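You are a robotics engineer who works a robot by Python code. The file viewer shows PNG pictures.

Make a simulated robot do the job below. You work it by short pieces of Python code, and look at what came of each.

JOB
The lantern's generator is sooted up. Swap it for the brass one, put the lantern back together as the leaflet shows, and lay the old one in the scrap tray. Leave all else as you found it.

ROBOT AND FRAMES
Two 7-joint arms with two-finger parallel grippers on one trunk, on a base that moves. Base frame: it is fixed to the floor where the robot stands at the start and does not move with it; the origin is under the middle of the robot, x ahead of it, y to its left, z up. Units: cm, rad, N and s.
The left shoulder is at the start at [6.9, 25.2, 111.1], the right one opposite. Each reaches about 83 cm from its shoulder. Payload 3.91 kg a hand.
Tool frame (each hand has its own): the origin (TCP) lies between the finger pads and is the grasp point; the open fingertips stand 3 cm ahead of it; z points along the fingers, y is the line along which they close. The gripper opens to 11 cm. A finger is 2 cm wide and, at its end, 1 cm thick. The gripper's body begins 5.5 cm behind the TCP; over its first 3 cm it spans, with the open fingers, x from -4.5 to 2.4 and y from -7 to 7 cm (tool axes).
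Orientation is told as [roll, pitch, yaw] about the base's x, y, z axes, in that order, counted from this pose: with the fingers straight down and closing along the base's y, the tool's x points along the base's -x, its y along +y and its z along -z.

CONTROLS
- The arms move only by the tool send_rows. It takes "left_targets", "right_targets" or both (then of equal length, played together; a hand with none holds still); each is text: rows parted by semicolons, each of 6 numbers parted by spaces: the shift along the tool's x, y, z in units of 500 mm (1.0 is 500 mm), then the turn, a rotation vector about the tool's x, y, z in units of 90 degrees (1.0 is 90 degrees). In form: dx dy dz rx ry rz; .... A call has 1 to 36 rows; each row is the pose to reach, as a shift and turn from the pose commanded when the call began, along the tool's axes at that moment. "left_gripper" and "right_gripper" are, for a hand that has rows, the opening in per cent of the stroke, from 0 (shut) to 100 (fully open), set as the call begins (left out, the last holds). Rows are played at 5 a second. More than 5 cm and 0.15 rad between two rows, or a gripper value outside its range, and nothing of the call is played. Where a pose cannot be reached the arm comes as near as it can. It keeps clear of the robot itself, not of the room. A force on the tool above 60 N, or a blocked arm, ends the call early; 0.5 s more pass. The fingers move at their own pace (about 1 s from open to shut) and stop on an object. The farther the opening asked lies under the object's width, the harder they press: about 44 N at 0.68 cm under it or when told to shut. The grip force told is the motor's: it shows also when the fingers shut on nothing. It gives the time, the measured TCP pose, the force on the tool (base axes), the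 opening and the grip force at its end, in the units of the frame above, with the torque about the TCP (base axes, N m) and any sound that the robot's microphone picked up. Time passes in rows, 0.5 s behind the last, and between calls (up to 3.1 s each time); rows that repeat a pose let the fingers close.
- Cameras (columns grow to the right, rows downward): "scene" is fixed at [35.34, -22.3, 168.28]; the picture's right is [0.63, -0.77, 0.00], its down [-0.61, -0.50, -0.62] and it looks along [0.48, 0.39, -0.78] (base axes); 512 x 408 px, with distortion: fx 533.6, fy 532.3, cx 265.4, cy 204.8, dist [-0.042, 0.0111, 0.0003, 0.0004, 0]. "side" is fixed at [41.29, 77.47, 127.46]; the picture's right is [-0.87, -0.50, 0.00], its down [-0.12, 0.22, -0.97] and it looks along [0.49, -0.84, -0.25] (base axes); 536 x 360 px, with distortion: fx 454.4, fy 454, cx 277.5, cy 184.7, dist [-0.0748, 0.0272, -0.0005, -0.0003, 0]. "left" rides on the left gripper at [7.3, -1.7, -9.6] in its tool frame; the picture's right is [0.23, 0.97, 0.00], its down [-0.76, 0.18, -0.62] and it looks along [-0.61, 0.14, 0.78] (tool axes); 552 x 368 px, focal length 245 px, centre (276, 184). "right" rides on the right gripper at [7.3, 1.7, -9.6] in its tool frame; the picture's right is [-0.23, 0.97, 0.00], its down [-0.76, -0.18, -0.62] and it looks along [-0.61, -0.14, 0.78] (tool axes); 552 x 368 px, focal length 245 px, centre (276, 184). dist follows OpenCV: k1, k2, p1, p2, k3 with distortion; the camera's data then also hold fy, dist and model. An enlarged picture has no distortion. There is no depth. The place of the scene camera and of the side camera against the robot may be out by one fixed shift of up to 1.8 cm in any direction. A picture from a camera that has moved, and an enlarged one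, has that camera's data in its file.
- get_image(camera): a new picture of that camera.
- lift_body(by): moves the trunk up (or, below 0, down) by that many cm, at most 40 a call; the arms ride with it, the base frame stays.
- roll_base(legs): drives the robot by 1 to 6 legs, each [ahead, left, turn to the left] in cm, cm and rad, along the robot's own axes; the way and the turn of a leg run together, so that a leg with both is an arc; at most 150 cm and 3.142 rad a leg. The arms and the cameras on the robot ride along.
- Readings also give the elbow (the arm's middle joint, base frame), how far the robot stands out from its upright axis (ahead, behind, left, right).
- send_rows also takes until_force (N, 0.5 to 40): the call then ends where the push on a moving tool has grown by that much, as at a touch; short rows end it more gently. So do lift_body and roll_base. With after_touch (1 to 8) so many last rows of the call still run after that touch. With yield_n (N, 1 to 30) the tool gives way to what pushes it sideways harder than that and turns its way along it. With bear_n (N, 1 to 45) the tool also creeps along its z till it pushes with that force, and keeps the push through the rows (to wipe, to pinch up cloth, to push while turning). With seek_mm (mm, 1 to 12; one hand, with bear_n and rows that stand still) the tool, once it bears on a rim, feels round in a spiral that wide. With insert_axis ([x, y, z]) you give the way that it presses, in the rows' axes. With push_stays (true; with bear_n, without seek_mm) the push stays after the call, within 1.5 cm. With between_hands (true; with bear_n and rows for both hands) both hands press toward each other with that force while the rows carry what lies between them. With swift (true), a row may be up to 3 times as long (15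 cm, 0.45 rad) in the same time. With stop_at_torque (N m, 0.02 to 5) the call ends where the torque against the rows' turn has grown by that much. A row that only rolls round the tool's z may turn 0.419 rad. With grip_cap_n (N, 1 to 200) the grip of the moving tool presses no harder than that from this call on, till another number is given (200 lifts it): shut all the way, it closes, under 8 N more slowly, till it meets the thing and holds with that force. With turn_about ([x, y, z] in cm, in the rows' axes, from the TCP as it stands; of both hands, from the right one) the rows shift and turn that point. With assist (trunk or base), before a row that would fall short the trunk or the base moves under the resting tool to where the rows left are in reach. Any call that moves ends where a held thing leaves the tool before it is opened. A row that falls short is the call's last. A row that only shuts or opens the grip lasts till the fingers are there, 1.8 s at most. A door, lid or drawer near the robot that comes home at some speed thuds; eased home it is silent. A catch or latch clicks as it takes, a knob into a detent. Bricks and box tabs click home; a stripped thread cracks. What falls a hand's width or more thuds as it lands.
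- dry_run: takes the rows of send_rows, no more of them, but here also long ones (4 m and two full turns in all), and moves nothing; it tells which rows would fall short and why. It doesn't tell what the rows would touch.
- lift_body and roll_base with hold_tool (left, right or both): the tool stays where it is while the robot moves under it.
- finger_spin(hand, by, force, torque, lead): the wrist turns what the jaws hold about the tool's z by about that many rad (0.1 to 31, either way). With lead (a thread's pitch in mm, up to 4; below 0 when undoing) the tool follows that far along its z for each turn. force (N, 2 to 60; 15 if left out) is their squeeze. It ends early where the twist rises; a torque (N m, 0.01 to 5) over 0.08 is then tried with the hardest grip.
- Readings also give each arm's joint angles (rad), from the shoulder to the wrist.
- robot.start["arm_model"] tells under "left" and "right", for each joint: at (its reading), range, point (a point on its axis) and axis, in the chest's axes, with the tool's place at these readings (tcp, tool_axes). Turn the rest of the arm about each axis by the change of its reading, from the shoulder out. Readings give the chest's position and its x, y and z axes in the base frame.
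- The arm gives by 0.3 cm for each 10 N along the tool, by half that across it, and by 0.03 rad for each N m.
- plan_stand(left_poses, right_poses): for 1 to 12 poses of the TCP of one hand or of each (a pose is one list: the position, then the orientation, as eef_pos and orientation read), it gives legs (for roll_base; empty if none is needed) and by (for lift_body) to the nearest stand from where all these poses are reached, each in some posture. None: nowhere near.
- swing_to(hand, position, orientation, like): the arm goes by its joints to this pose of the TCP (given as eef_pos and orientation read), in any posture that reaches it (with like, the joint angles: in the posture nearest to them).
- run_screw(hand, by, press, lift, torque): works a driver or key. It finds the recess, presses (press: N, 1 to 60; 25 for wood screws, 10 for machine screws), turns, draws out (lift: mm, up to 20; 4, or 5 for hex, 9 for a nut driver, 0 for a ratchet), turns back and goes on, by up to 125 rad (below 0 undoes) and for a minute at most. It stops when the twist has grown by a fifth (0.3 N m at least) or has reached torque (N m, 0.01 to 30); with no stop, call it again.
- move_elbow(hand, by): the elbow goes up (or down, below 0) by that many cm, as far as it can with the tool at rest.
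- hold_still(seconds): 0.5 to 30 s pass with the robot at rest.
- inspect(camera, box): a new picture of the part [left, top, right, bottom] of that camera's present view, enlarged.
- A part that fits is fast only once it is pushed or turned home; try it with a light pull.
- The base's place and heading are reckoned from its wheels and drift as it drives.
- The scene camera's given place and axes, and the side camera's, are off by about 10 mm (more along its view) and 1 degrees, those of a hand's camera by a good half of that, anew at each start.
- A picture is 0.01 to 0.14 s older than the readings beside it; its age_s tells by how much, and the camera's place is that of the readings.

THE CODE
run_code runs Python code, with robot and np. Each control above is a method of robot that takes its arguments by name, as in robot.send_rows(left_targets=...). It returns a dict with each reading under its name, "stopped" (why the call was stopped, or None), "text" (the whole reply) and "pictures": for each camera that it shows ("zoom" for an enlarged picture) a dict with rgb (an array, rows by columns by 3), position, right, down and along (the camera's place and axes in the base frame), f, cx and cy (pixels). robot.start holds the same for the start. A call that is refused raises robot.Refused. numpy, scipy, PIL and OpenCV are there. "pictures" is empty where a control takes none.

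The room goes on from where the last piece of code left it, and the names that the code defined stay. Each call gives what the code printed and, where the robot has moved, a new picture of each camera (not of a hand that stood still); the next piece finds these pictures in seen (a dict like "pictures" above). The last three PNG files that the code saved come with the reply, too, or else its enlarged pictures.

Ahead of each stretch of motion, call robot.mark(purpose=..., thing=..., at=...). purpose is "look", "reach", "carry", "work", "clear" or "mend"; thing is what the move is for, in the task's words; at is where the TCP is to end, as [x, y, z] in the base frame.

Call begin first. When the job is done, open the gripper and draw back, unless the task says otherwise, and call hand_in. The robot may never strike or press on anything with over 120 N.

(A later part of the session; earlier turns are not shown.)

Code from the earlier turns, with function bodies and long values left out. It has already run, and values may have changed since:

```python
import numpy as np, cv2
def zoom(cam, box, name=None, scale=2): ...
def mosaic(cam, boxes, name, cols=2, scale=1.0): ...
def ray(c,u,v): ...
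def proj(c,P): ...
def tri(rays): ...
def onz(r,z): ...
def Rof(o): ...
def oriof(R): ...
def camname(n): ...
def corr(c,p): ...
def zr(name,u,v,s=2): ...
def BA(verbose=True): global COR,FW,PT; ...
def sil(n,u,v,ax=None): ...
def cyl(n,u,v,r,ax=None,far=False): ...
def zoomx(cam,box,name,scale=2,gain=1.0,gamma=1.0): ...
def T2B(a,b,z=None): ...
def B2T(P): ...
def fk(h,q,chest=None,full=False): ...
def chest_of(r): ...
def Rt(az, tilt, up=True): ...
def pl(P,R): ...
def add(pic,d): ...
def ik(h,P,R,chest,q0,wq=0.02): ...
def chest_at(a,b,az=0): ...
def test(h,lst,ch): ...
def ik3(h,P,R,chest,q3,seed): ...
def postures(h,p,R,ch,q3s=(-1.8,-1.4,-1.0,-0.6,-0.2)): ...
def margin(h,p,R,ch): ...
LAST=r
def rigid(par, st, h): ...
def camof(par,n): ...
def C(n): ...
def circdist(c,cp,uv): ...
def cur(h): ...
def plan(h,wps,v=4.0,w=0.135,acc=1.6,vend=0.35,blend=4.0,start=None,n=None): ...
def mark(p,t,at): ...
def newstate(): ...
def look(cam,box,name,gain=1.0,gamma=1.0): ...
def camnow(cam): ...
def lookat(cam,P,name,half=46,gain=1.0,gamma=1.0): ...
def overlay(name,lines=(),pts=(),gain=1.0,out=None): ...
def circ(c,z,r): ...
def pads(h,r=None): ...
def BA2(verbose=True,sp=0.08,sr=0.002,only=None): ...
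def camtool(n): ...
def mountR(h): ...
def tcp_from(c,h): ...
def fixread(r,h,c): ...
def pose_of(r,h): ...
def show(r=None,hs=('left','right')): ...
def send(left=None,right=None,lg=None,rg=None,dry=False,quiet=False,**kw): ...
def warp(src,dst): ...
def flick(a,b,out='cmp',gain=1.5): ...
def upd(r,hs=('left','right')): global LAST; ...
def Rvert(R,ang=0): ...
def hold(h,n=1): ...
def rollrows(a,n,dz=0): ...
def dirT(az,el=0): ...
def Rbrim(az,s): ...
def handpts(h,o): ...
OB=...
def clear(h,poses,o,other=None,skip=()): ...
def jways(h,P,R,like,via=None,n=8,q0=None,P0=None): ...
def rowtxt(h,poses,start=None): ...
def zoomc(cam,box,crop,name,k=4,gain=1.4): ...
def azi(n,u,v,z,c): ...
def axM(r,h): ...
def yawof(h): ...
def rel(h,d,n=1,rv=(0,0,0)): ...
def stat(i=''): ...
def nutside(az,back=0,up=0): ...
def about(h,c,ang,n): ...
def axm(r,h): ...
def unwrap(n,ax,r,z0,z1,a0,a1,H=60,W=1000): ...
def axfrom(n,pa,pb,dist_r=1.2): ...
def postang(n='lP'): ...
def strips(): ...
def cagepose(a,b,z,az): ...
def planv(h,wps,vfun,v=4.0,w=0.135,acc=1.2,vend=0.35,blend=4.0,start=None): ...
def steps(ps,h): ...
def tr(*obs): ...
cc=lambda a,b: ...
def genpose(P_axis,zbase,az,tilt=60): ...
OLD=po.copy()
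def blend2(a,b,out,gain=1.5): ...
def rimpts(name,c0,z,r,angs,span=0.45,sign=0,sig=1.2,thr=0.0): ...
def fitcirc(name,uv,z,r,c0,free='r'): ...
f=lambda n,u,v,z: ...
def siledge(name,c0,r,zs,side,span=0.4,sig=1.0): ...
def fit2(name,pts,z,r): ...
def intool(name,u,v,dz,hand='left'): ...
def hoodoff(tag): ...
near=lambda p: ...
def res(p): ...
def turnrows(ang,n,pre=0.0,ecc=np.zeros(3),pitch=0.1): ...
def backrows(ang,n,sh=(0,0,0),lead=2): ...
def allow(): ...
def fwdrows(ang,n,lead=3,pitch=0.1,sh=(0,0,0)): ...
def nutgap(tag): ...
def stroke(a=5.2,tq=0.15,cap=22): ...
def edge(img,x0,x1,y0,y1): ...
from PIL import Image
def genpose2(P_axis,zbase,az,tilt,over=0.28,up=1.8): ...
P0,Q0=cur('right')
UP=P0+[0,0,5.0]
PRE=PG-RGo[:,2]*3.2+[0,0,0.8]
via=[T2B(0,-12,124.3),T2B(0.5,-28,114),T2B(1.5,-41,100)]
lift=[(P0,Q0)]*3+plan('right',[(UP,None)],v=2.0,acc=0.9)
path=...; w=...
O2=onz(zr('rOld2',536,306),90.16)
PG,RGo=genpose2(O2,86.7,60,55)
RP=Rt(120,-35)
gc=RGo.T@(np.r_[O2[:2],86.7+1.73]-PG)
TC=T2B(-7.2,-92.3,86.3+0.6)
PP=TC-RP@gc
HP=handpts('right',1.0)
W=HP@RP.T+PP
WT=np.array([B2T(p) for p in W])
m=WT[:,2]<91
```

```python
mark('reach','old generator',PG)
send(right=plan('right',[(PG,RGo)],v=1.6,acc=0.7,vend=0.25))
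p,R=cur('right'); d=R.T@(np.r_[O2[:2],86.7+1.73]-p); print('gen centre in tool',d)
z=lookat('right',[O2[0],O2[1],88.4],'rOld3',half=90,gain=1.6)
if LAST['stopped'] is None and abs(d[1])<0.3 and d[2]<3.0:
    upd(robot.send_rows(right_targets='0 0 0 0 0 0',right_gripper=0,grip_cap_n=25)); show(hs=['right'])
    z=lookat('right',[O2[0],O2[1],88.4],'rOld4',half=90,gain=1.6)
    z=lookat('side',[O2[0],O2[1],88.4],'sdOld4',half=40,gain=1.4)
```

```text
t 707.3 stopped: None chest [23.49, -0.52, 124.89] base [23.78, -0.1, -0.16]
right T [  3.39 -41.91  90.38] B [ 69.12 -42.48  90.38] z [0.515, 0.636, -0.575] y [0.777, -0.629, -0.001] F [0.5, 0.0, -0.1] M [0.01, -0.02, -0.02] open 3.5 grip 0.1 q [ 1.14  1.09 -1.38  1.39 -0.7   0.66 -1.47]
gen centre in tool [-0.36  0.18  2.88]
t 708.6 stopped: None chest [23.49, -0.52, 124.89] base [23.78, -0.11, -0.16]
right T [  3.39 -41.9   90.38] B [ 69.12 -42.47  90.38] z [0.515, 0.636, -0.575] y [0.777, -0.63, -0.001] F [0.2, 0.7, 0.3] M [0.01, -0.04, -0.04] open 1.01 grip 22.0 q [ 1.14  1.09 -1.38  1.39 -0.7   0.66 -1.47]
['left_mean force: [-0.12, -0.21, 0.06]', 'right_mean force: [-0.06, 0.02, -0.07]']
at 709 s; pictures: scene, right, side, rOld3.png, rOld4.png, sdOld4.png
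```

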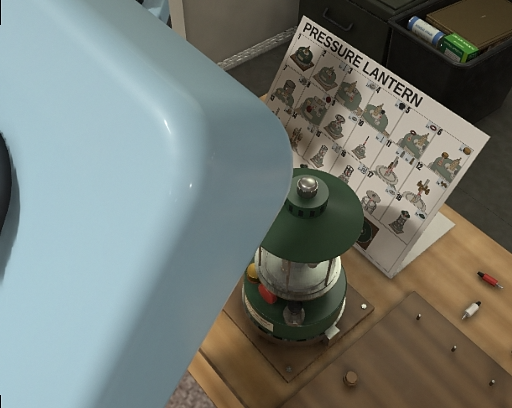

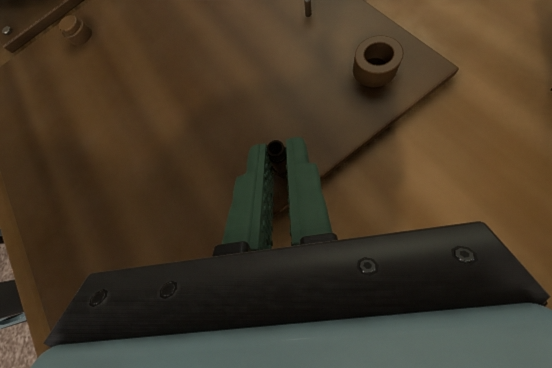

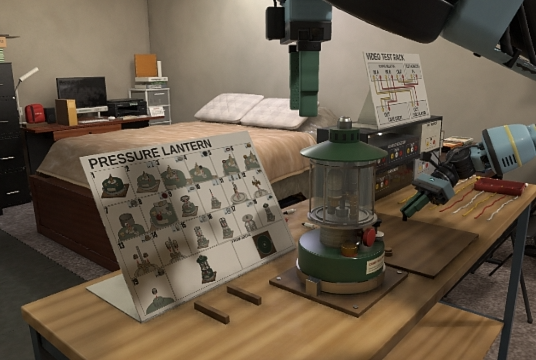

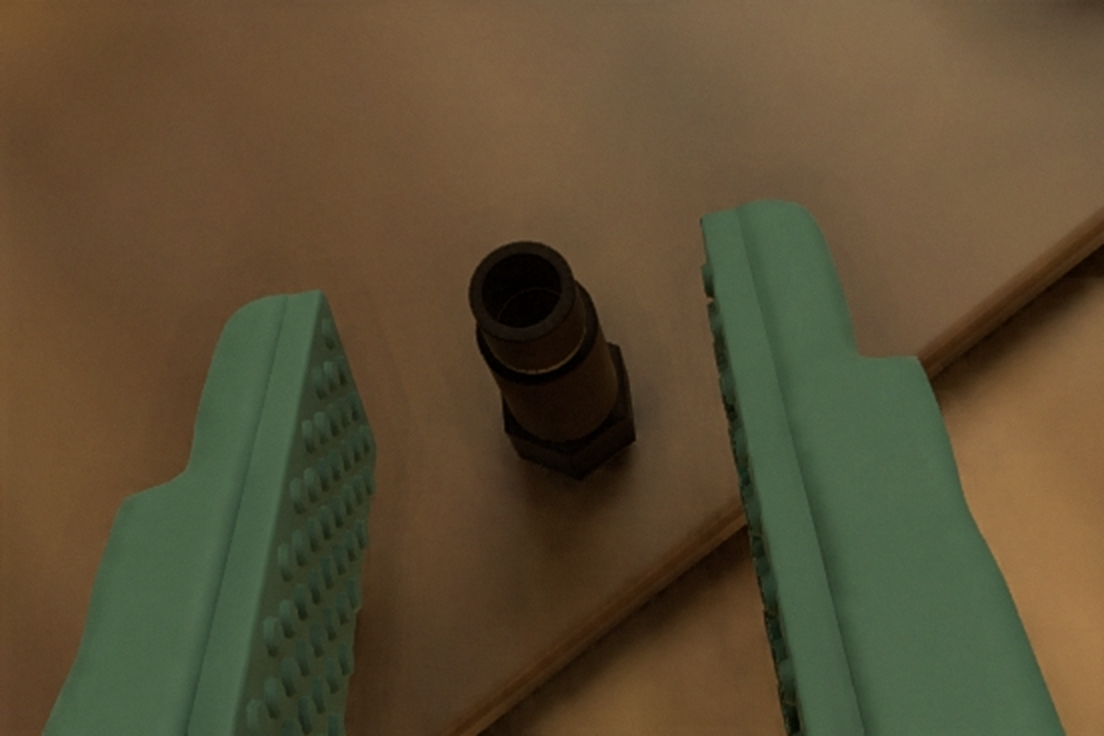

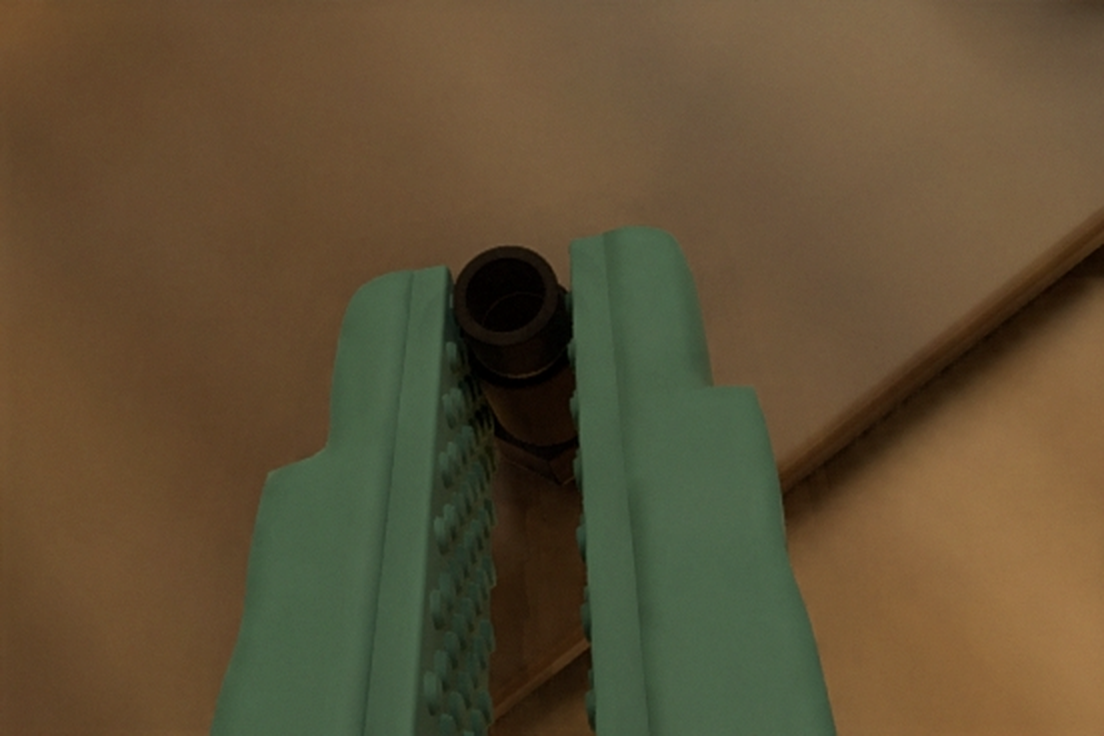

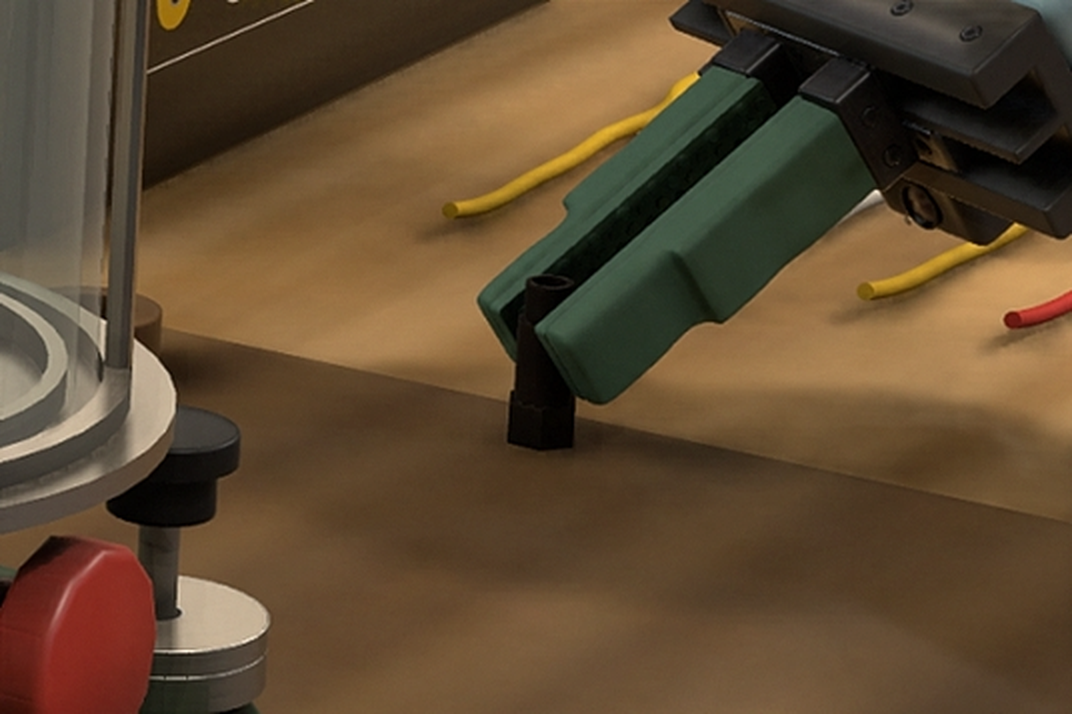

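```python
p,R=cur('right'); gc=np.array([-0.36,0,2.88]); gax=R.T@[0,0,1]
PP=TC-RP@gc; OVER=PP+[0,0,4.5]
L1=p+[0,0,3.0]
viaT=[T2B(1.5,-50,97.5),T2B(-6,-82,98.0)]
w=[(L1,R)]+jways('right',OVER,RP,[1.2,1.28,-1.45,0.85,-1.85,0.62,-2.28],via=viaT,n=10,P0=L1)
path=plan('right',w,v=4.0,w=0.115,acc=1.1)
OB.pop('old'); OB['tray']=(-6.9,-92.7,9.3,86,88.4); OB['rack']=(20.4+200,-80,200,86,110)
print(len(path)); clear('right',path,1.0)
print([B2T(p).round(0).tolist() for p,_ in path])
print(np.round([np.degrees(np.arccos(-Q[2,2])) for _,Q in path]))
send(right=path+plan('right',[(PP-[0,0,0.6],RP)],v=1.5,start=(OVER,RP)),dry=True)
```

```text
q1 [ 1.25  1.35 -1.44  0.89 -1.88  0.72 -2.31] err 0.00 0.000
22
{'tray': (2.1, 21), 'table': (2.0, 0)}
[[3.0, -42.0, 91.0], [3.0, -42.0, 93.0], [3.0, -44.0, 94.0], [2.0, -46.0, 95.0], [2.0, -49.0, 97.0], [1.0, -51.0, 97.0], [0.0, -54.0, 98.0], [-0.0, -57.0, 98.0], [-1.0, -60.0, 98.0], [-2.0, -63.0, 98.0], [-2.0, -66.0, 98.0], [-3.0, -69.0, 98.0], [-4.0, -72.0, 98.0], [-4.0, -75.0, 98.0], [-5.0, -78.0, 98.0], [-6.0, -81.0, 98.0], [-6.0, -84.0, 97.0], [-7.0, -86.0, 96.0], [-7.0, -88.0, 95.0], [-8.0, -89.0, 94.0], [-8.0, -90.0, 94.0], [-8.0, -91.0, 94.0]]
[55. 55. 52. 49. 46. 43. 39. 36. 33. 31. 29. 27. 26. 26. 26. 27. 29. 31. 32. 33. 34. 35.]
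dry 27 every row is in reach
at 709 s; pictures: scene, side
```

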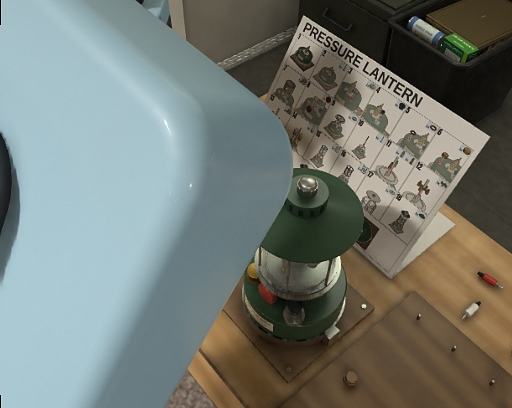

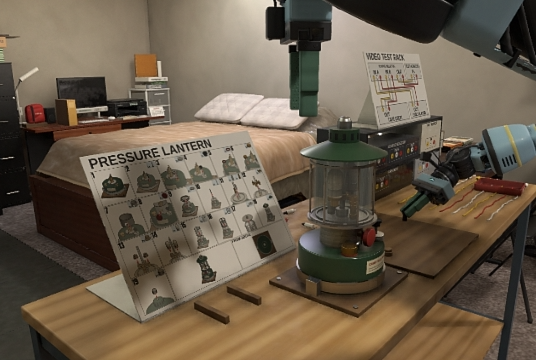

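```python
mark('carry','old generator',PP)
send(right=path)
z=lookat('right',TC,'rTray1',half=200,gain=1.3)
z=look('side',[452,150,536,206],'sdTray1',1.3)
```

```text
t 713.4 stopped: None chest [23.43, -0.51, 124.96] base [23.78, -0.1, -0.16]
right T [ -8.26 -90.64  93.69] B [ 49.84 -88.73  93.69] z [0.197, -0.538, -0.82] y [0.938, 0.347, -0.002] F [0.4, -0.4, 0.3] M [-0.02, 0.01, -0.01] open 1.0 grip 25.5 q [ 1.3   1.36 -1.52  0.91 -1.87  0.72 -2.28]
at 713 s; pictures: scene, right, side, rTray1.png, sdTray1.png
```

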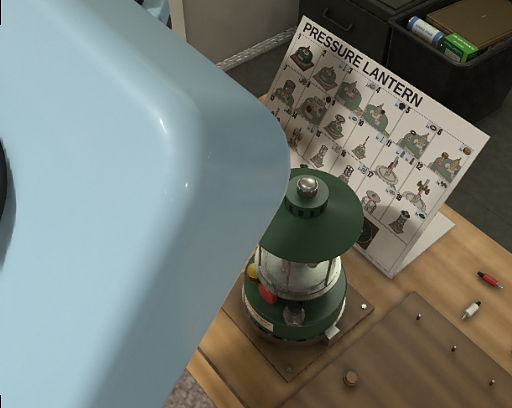

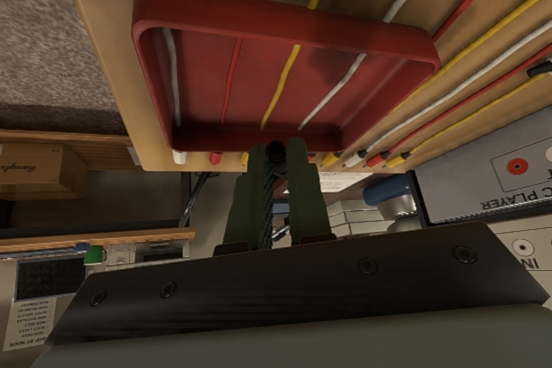

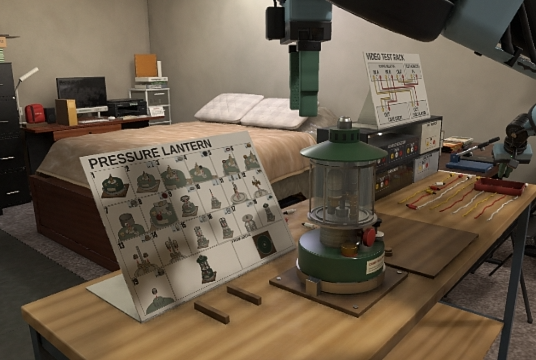

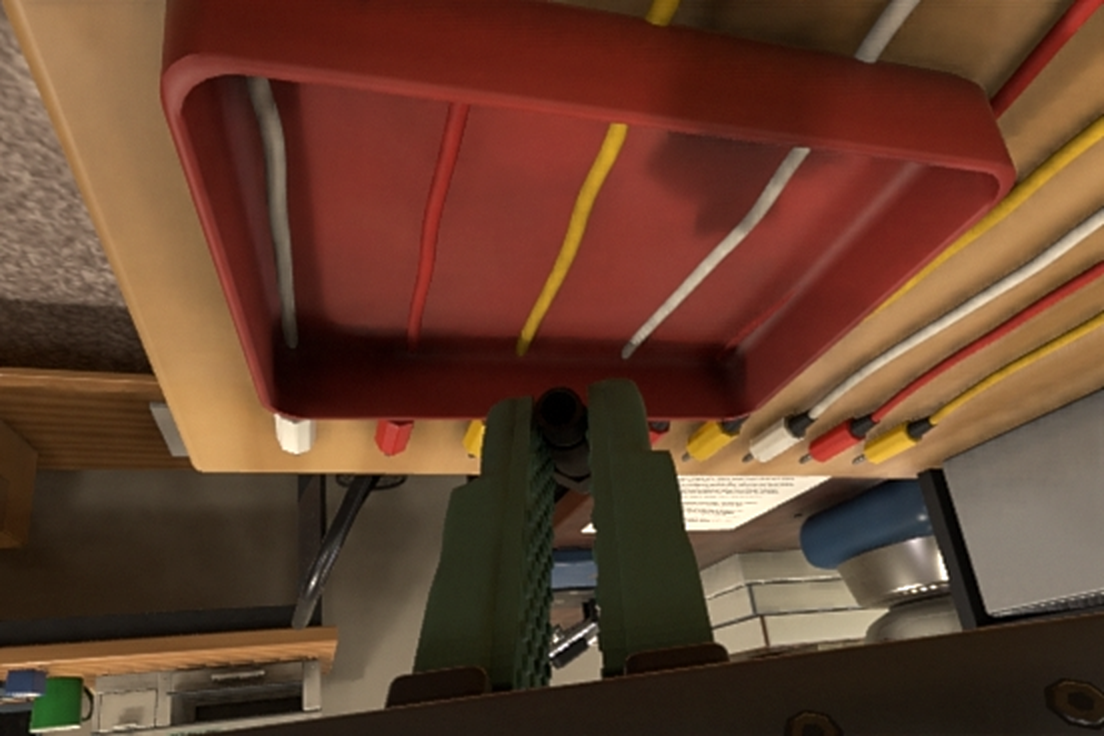

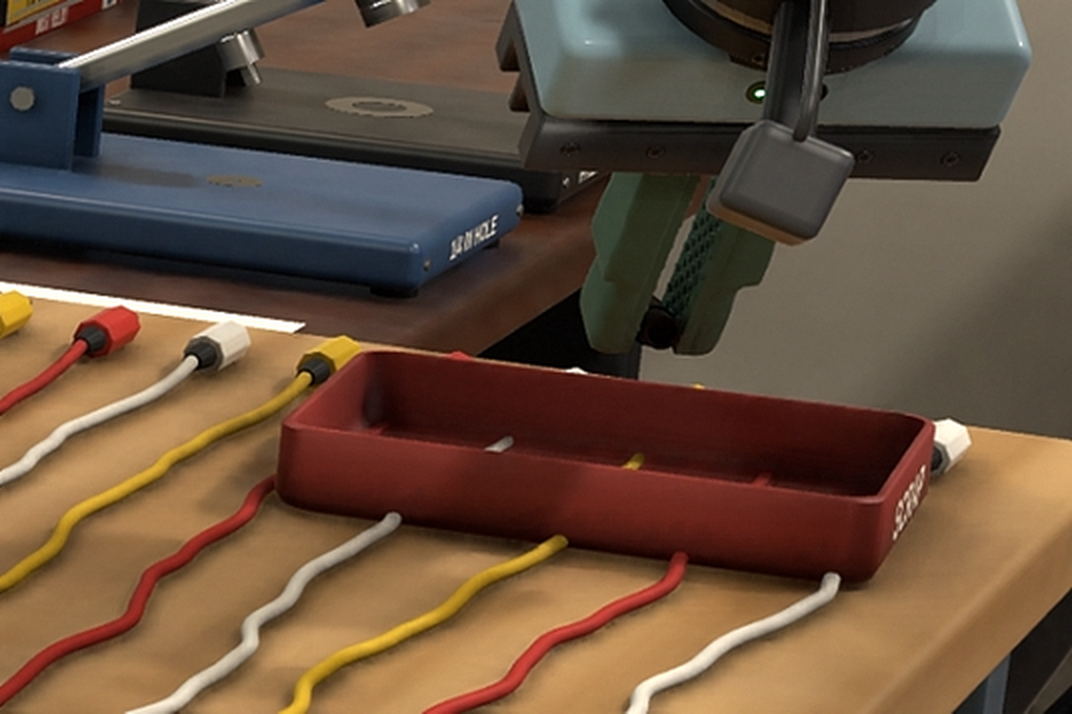

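```python
print('rim',[B2T(onz(zr('rTray1',u,v),88.3)).round(1).tolist() for u,v in [(160,55),(1030,178),(745,418),(272,418)]])
for n,ps in dict(red=[(458,108),(432,240),(413,345)],yel=[(617,130),(575,240),(521,352)],wh=[(798,152),(720,250),(627,355)]).items():
    print(n,[B2T(onz(zr('rTray1',u,v),86.3)).round(1).tolist() for u,v in ps])
print('tri yel',B2T(tr(('rTray1',521,353),('sdTray1',636,457))[0]),'wh',B2T(tr(('rTray1',627,356),('sdTray1',507,439))[0]))
p,R=cur('right'); print('gen',B2T(p+R@gc),'tip',B2T(p+R@(gc+1.73*gax)),B2T(tr(('rTray1',559,408),('sdTray1',657,327))[0]))
```

```text
rim [[-14.6, -87.3, 88.3], [0.5, -86.3, 88.3], [1.1, -97.0, 88.3], [-13.8, -98.2, 88.3]]
red [[-10.1, -88.9, 86.3], [-10.0, -92.6, 86.3], [-9.9, -97.1, 86.3]]
yel [[-7.0, -88.7, 86.3], [-6.7, -91.9, 86.3], [-6.6, -97.1, 86.3]]
wh [[-2.9, -88.4, 86.3], [-2.8, -91.6, 86.3], [-3.1, -96.8, 86.3]]
tri yel [ -6.72 -96.99  86.38] wh [ -3.41 -96.41  86.53]
gen [ -7.3  -92.33  91.54] tip [ -8.16 -90.83  91.54] [ -8.33 -90.36  91.66]
at 713 s; pictures: none, as the robot has not moved
```

```python
p,R=cur('right')
PP2=T2B(-4.9,-92.2,86.9)-R@gc
path=planv('right',[(PP2+[0,0,1.4],R),(PP2-[0,0,0.35],R)],lambda P:0.18 if P[2]<PP2[2]+0.8 else 1.2,v=1.2,acc=0.5,vend=0.18,blend=0.8)
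steps(path,'right')
r=robot.dry_run(right_targets=rowtxt('right',path)); print(r['text'])
if 'every row is in reach' in r['text']:
    mark('carry','old generator',PP2)
    send(right=path,until_force=2.5)
    z=lookat('right',T2B(-4.9,-92.2,86.9),'rTray2',half=90,gain=1.6)
```

```text
13 rows [0.4, 0.9, 1.1, 1.0, 0.7, 0.4, 0.2, 0.2, 0.2, 0.2, 0.2, 0.2, 0.2]
every row is in reach
t 716.6 stopped: stopped in row 10 (right hand): the force on the tool changed by as much as was asked; the commanded pose now lies on the row's line, as far along as the tool got chest [23.43, -0.51, 124.95] base [23.78, -0.11, -0.16]
right T [ -5.86 -90.49  89.41] B [ 52.23 -88.96  89.41] z [0.198, -0.538, -0.819] y [0.938, 0.347, -0.0] F [-0.2, 0.2, 0.1] M [0.01, -0.04, 0.0] open 1.0 grip 25.6 q [ 1.23  1.18 -1.51  0.65 -1.78  0.64 -2.39]
["stopped in row 10 (right hand): the force on the tool changed by as much as was asked; the commanded pose now lies on the row's line, as far along as the tool got"]
at 717 s; pictures: scene, right, side, rTray2.png
```

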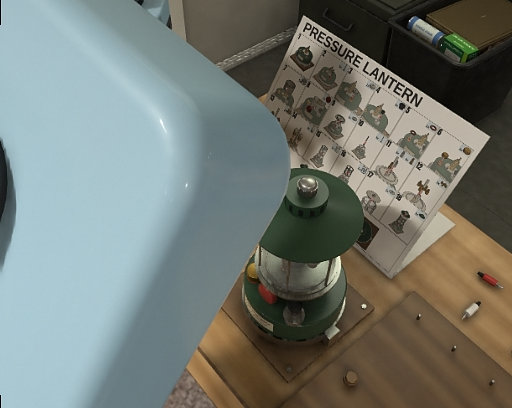

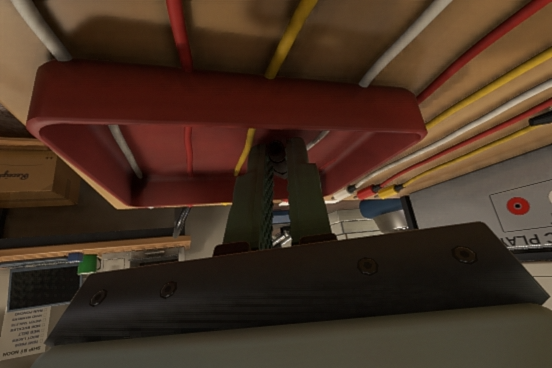

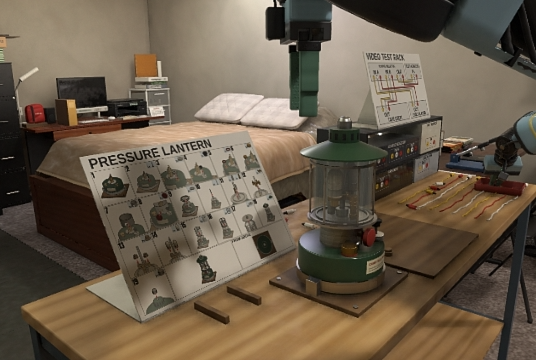

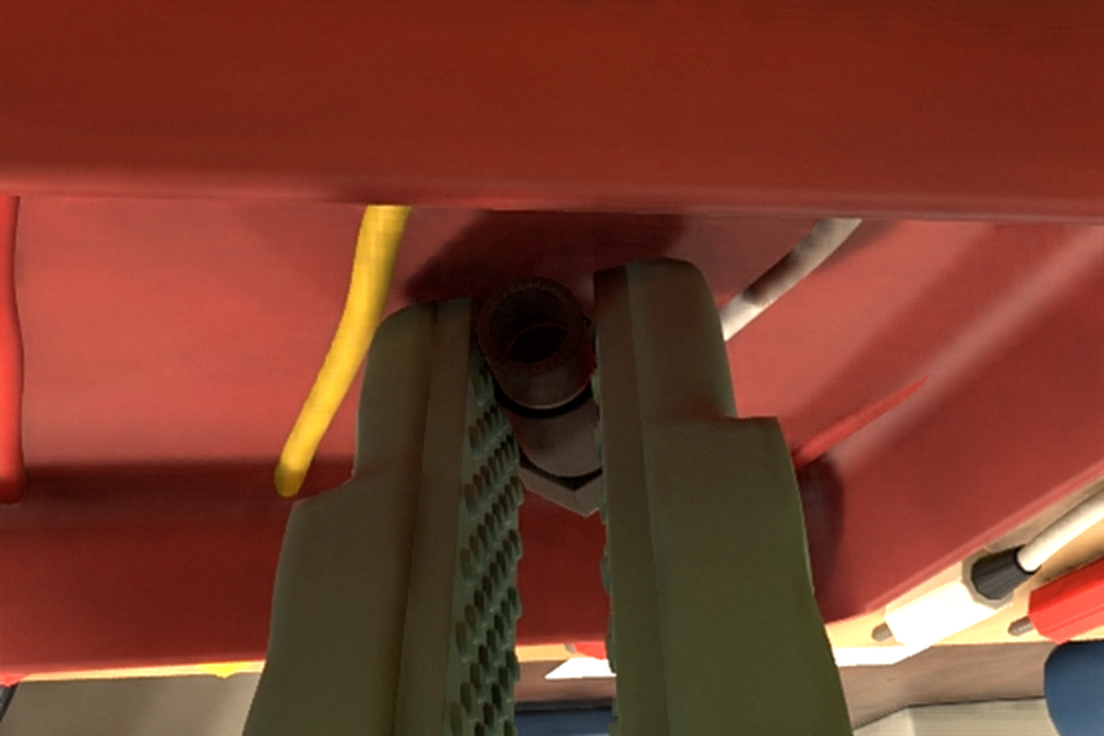

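```python
p,R=cur('right')
END=T2B(-15,-76,105)
path=[(p,R)]*4+plan('right',[(p+[0,0,5.0]-R[:,2]*1.0,R),(END,R)],v=3.6,acc=0.8,vend=0.3,blend=3.0)
steps(path,'right'); clear('right',path[6:],2.9)
r=robot.dry_run(right_targets=rowtxt('right',path)); print(r['text'])
if 'every row is in reach' in r['text']:
    mark('clear','old generator',END)
    send(right=path,rg=26)
    z=lookat('right',T2B(-6,-92.2,86.9),'rTray3',half=110,gain=1.4)
    z=look('side',[452,160,536,216],'sdTray2',1.3)
    z=look('side',[240,105,430,325],'sdFinal',1.3)
```

```text
17 rows [0.0, 0.0, 0.0, 0.0, 0.6, 1.3, 2.0, 2.4, 3.1, 3.3, 2.9, 2.5, 2.1, 1.7, 1.3, 0.9, 0.5]
{'tray': (1.8, 0), 'table': (3.5, 0)}
every row is in reach
t 720.5 stopped: None chest [23.43, -0.5, 124.96] base [23.78, -0.11, -0.16]
right T [-15.11 -76.1  105.26] B [ 45.39 -73.28 105.26] z [0.2, -0.539, -0.818] y [0.937, 0.348, -0.001] F [0.3, -0.2, -0.2] M [0.02, 0.01, 0.01] open 2.9 grip 0.0 q [ 1.39  1.8  -1.39  1.88 -2.15  1.16 -1.81]
at 720 s; pictures: scene, right, side, rTray3.png, sdTray2.png, sdFinal.png
```

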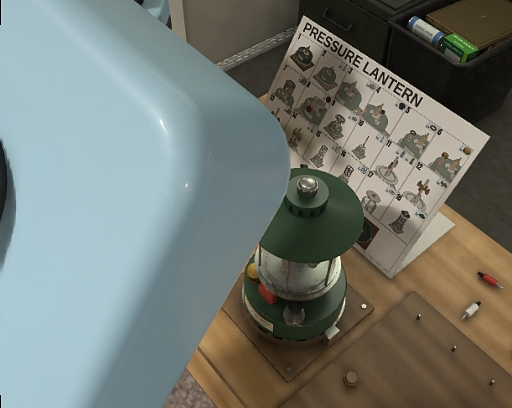

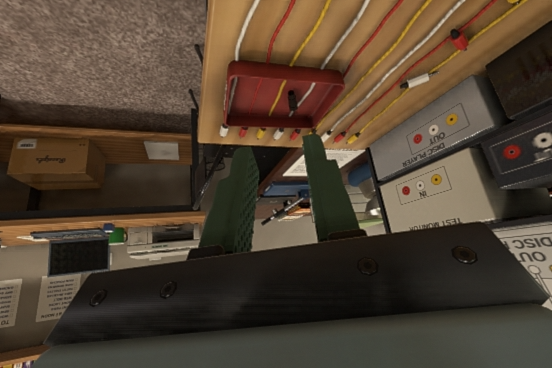

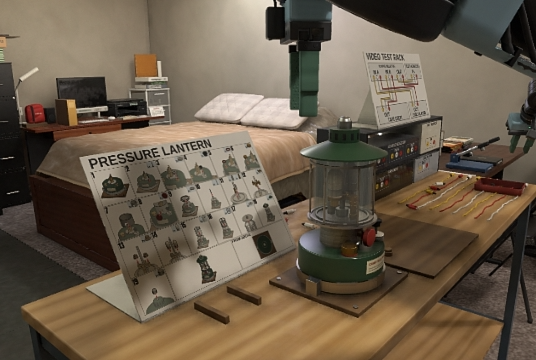

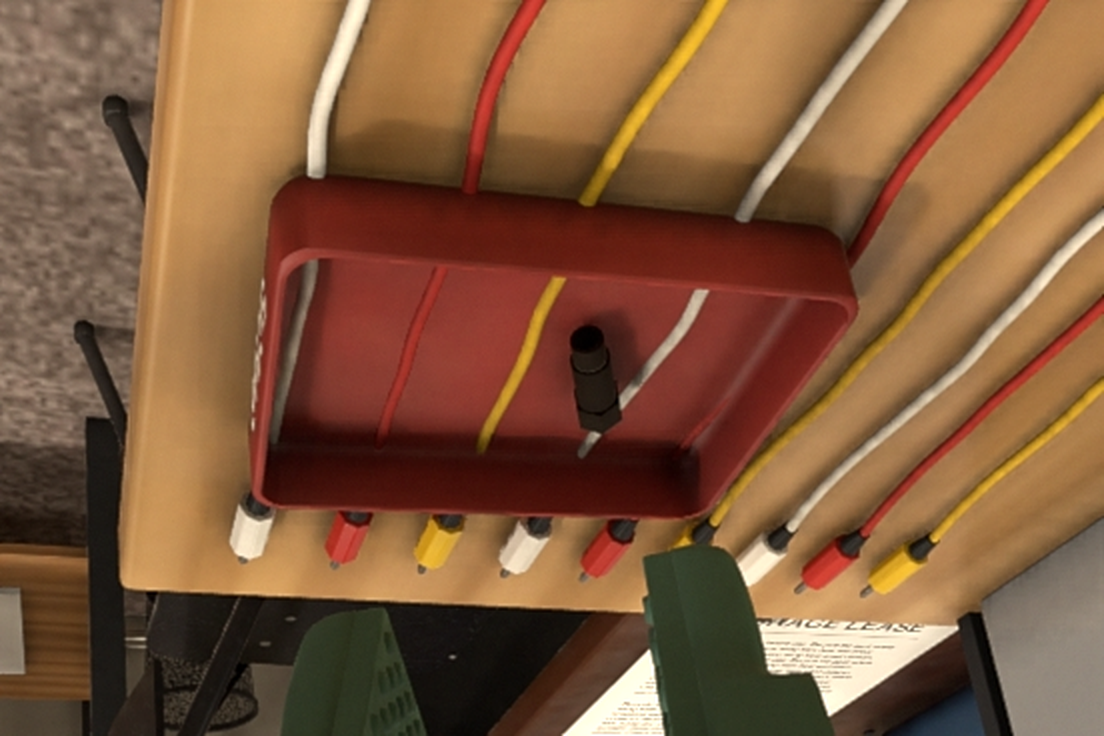

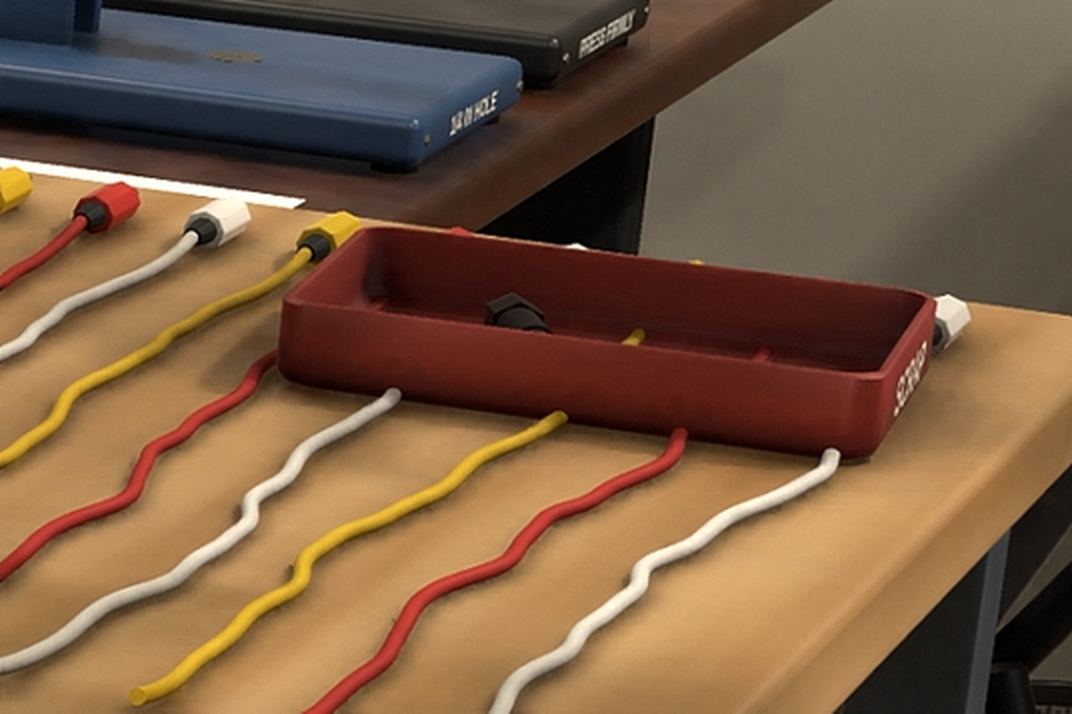

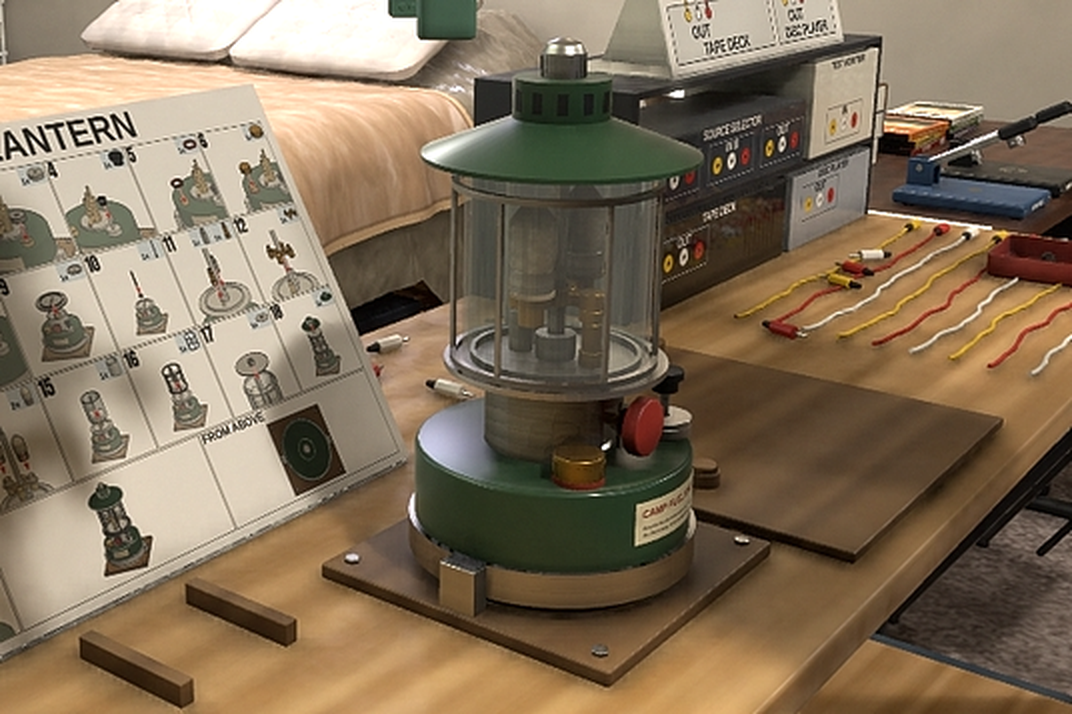

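```python
s0=robot.start['pictures']['side']['rgb']; s1=robot.get_image(camera='side')['pictures']['side']['rgb']
im=Image.fromarray(np.vstack([s0[100:360],s1[100:360]])); im.resize((im.width*2,im.height*2),Image.LANCZOS).save('cmp_side.png')
a=s0[108:310,290:400]; b=s1[108:310,290:400]
im=Image.fromarray(np.hstack([a,b])); im.resize((im.width*5,im.height*5),Image.LANCZOS).save('cmp_lant.png')
c0=robot.start['pictures']['scene']['rgb']; c1=robot.get_image(camera='scene')['pictures']['scene']['rgb']
im=Image.fromarray(np.hstack([c0[:,200:],c1[:,200:]])); im.resize((im.width*2,im.height*2),Image.LANCZOS).save('cmp_scene.png')
show()
```

```text
t 720.5 stopped: None chest [23.43, -0.5, 124.96] base [23.78, -0.11, -0.16]
left T [ -8.94  24.81 124.6 ] B [ 67.59  25.35 124.6 ] z [0.005, 0.001, -1.0] y [-0.585, 0.811, -0.002] F [0.0, 0.1, 0.8] M [0.0, -0.04, 0.0] open 7.69 grip 0.1 q [ 2.36  1.07 -1.72  1.88 -1.19  1.83 -1.51]
right T [-15.11 -76.1  105.26] B [ 45.39 -73.28 105.26] z [0.2, -0.539, -0.818] y [0.937, 0.348, -0.001] F [0.3, -0.2, -0.2] M [0.02, 0.01, 0.01] open 2.9 grip 0.0 q [ 1.39  1.8  -1.39  1.88 -2.15  1.16 -1.81]
at 720 s; pictures: cmp_side.png, cmp_lant.png, cmp_scene.png
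```

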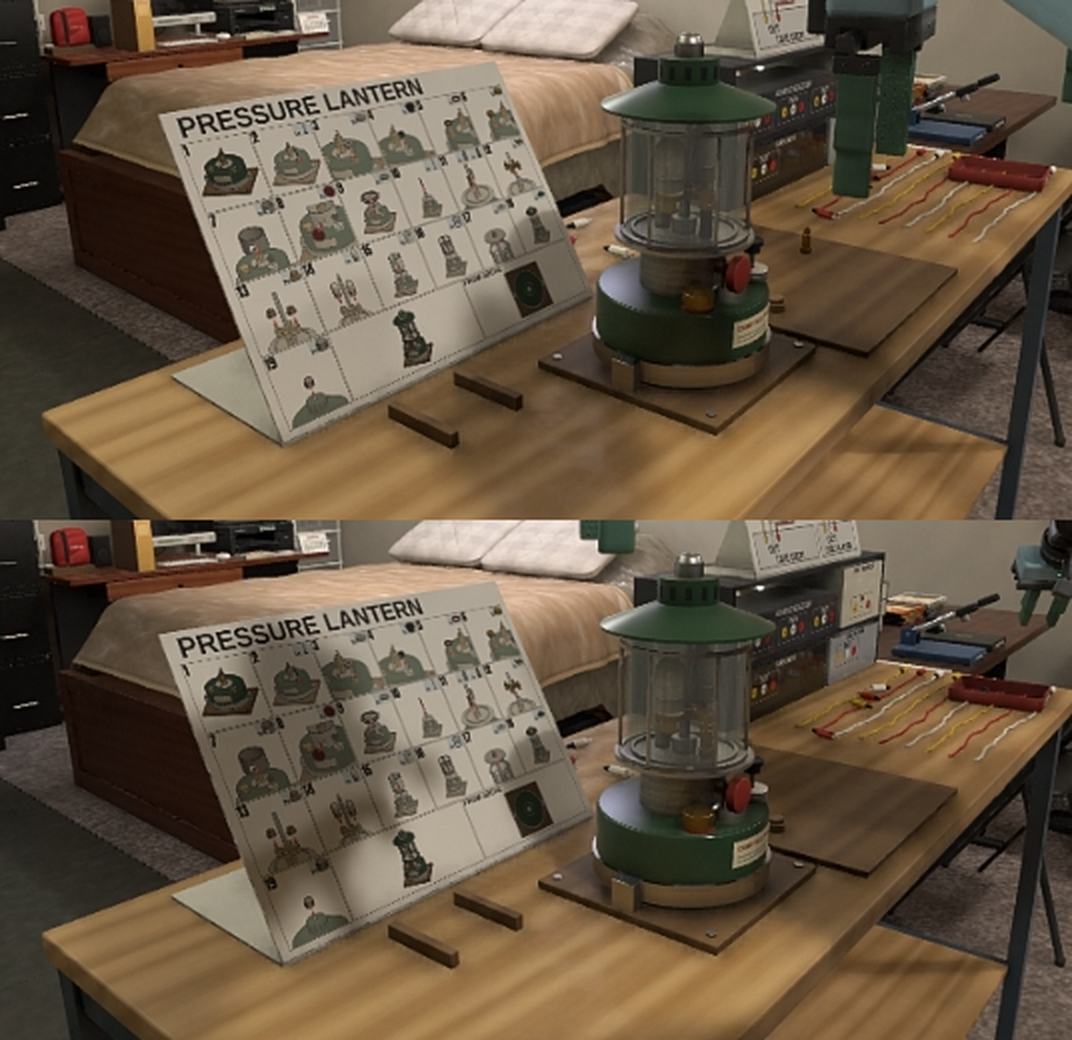

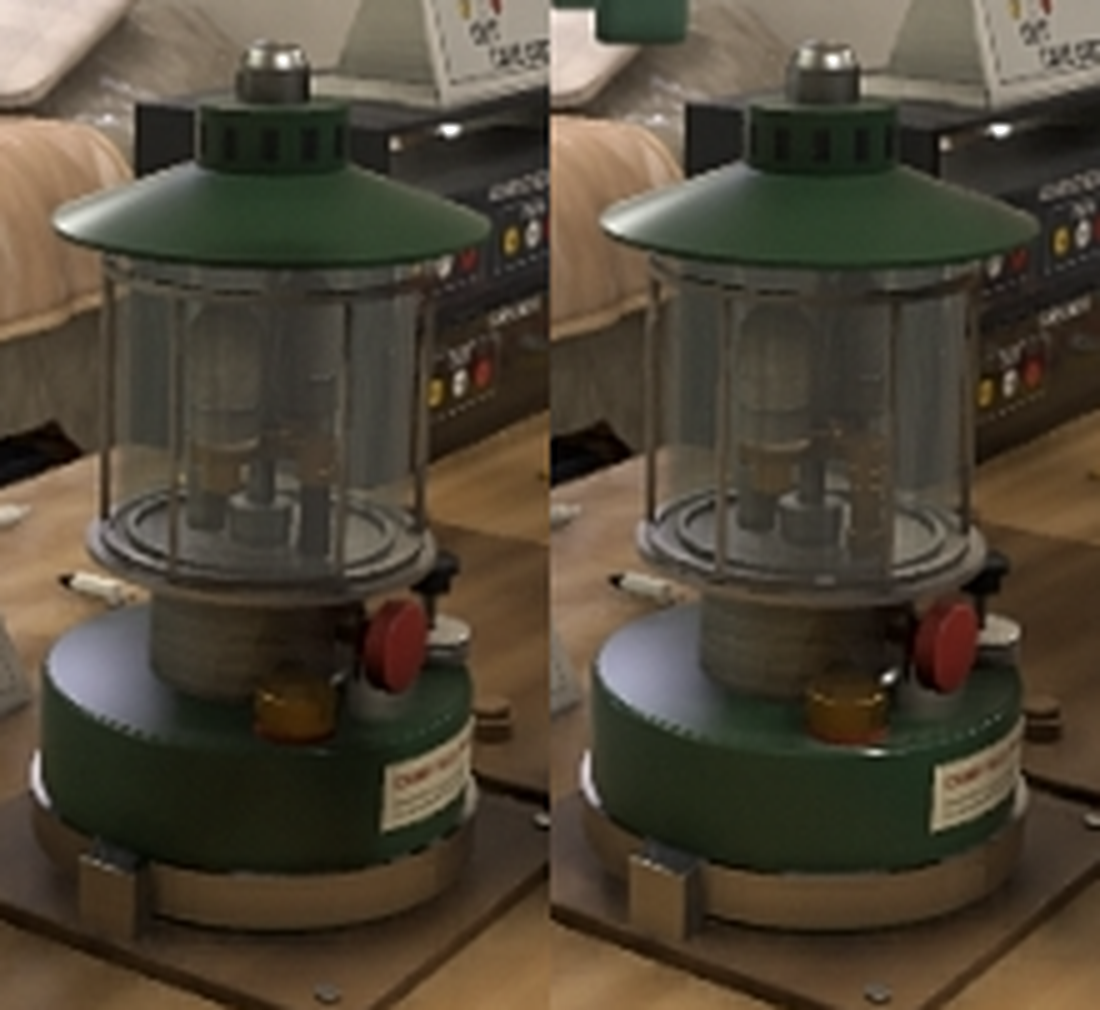

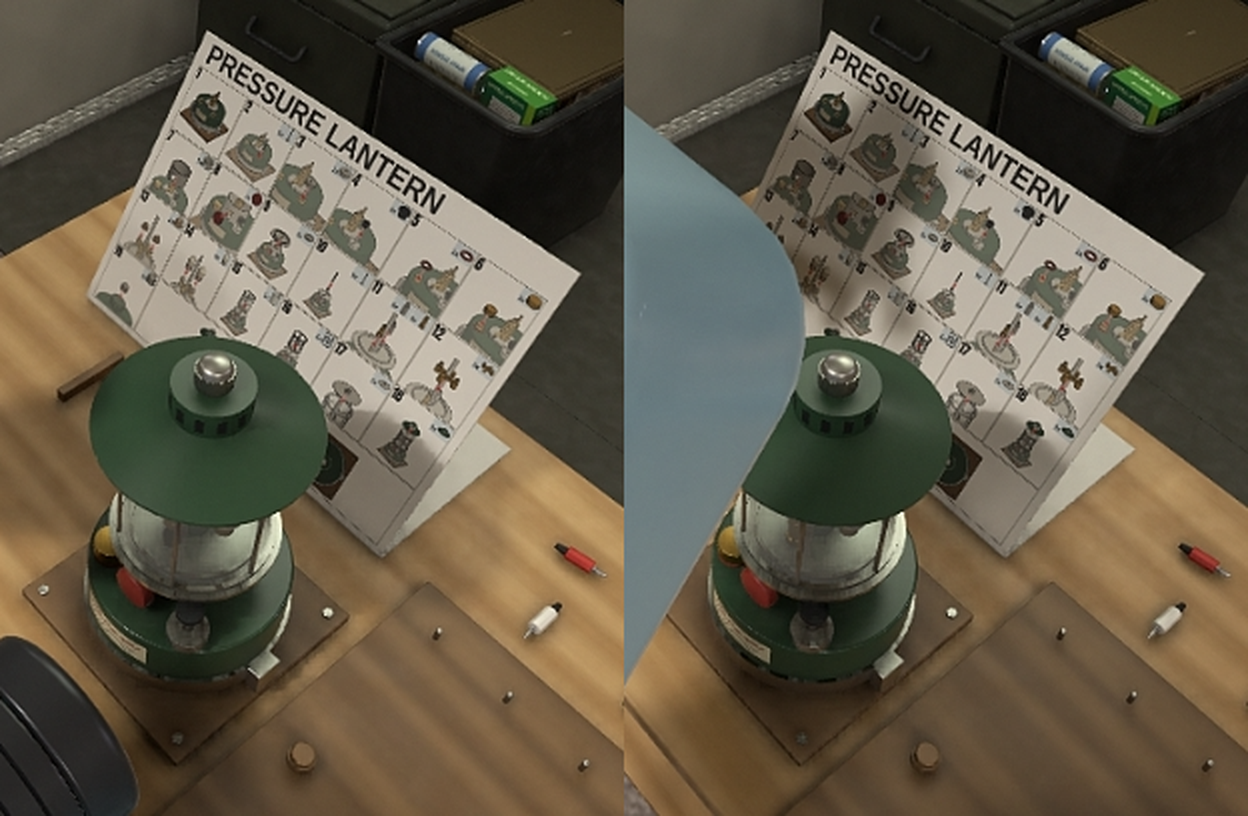

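Request:
hand_in()

```text
Handed in.
```

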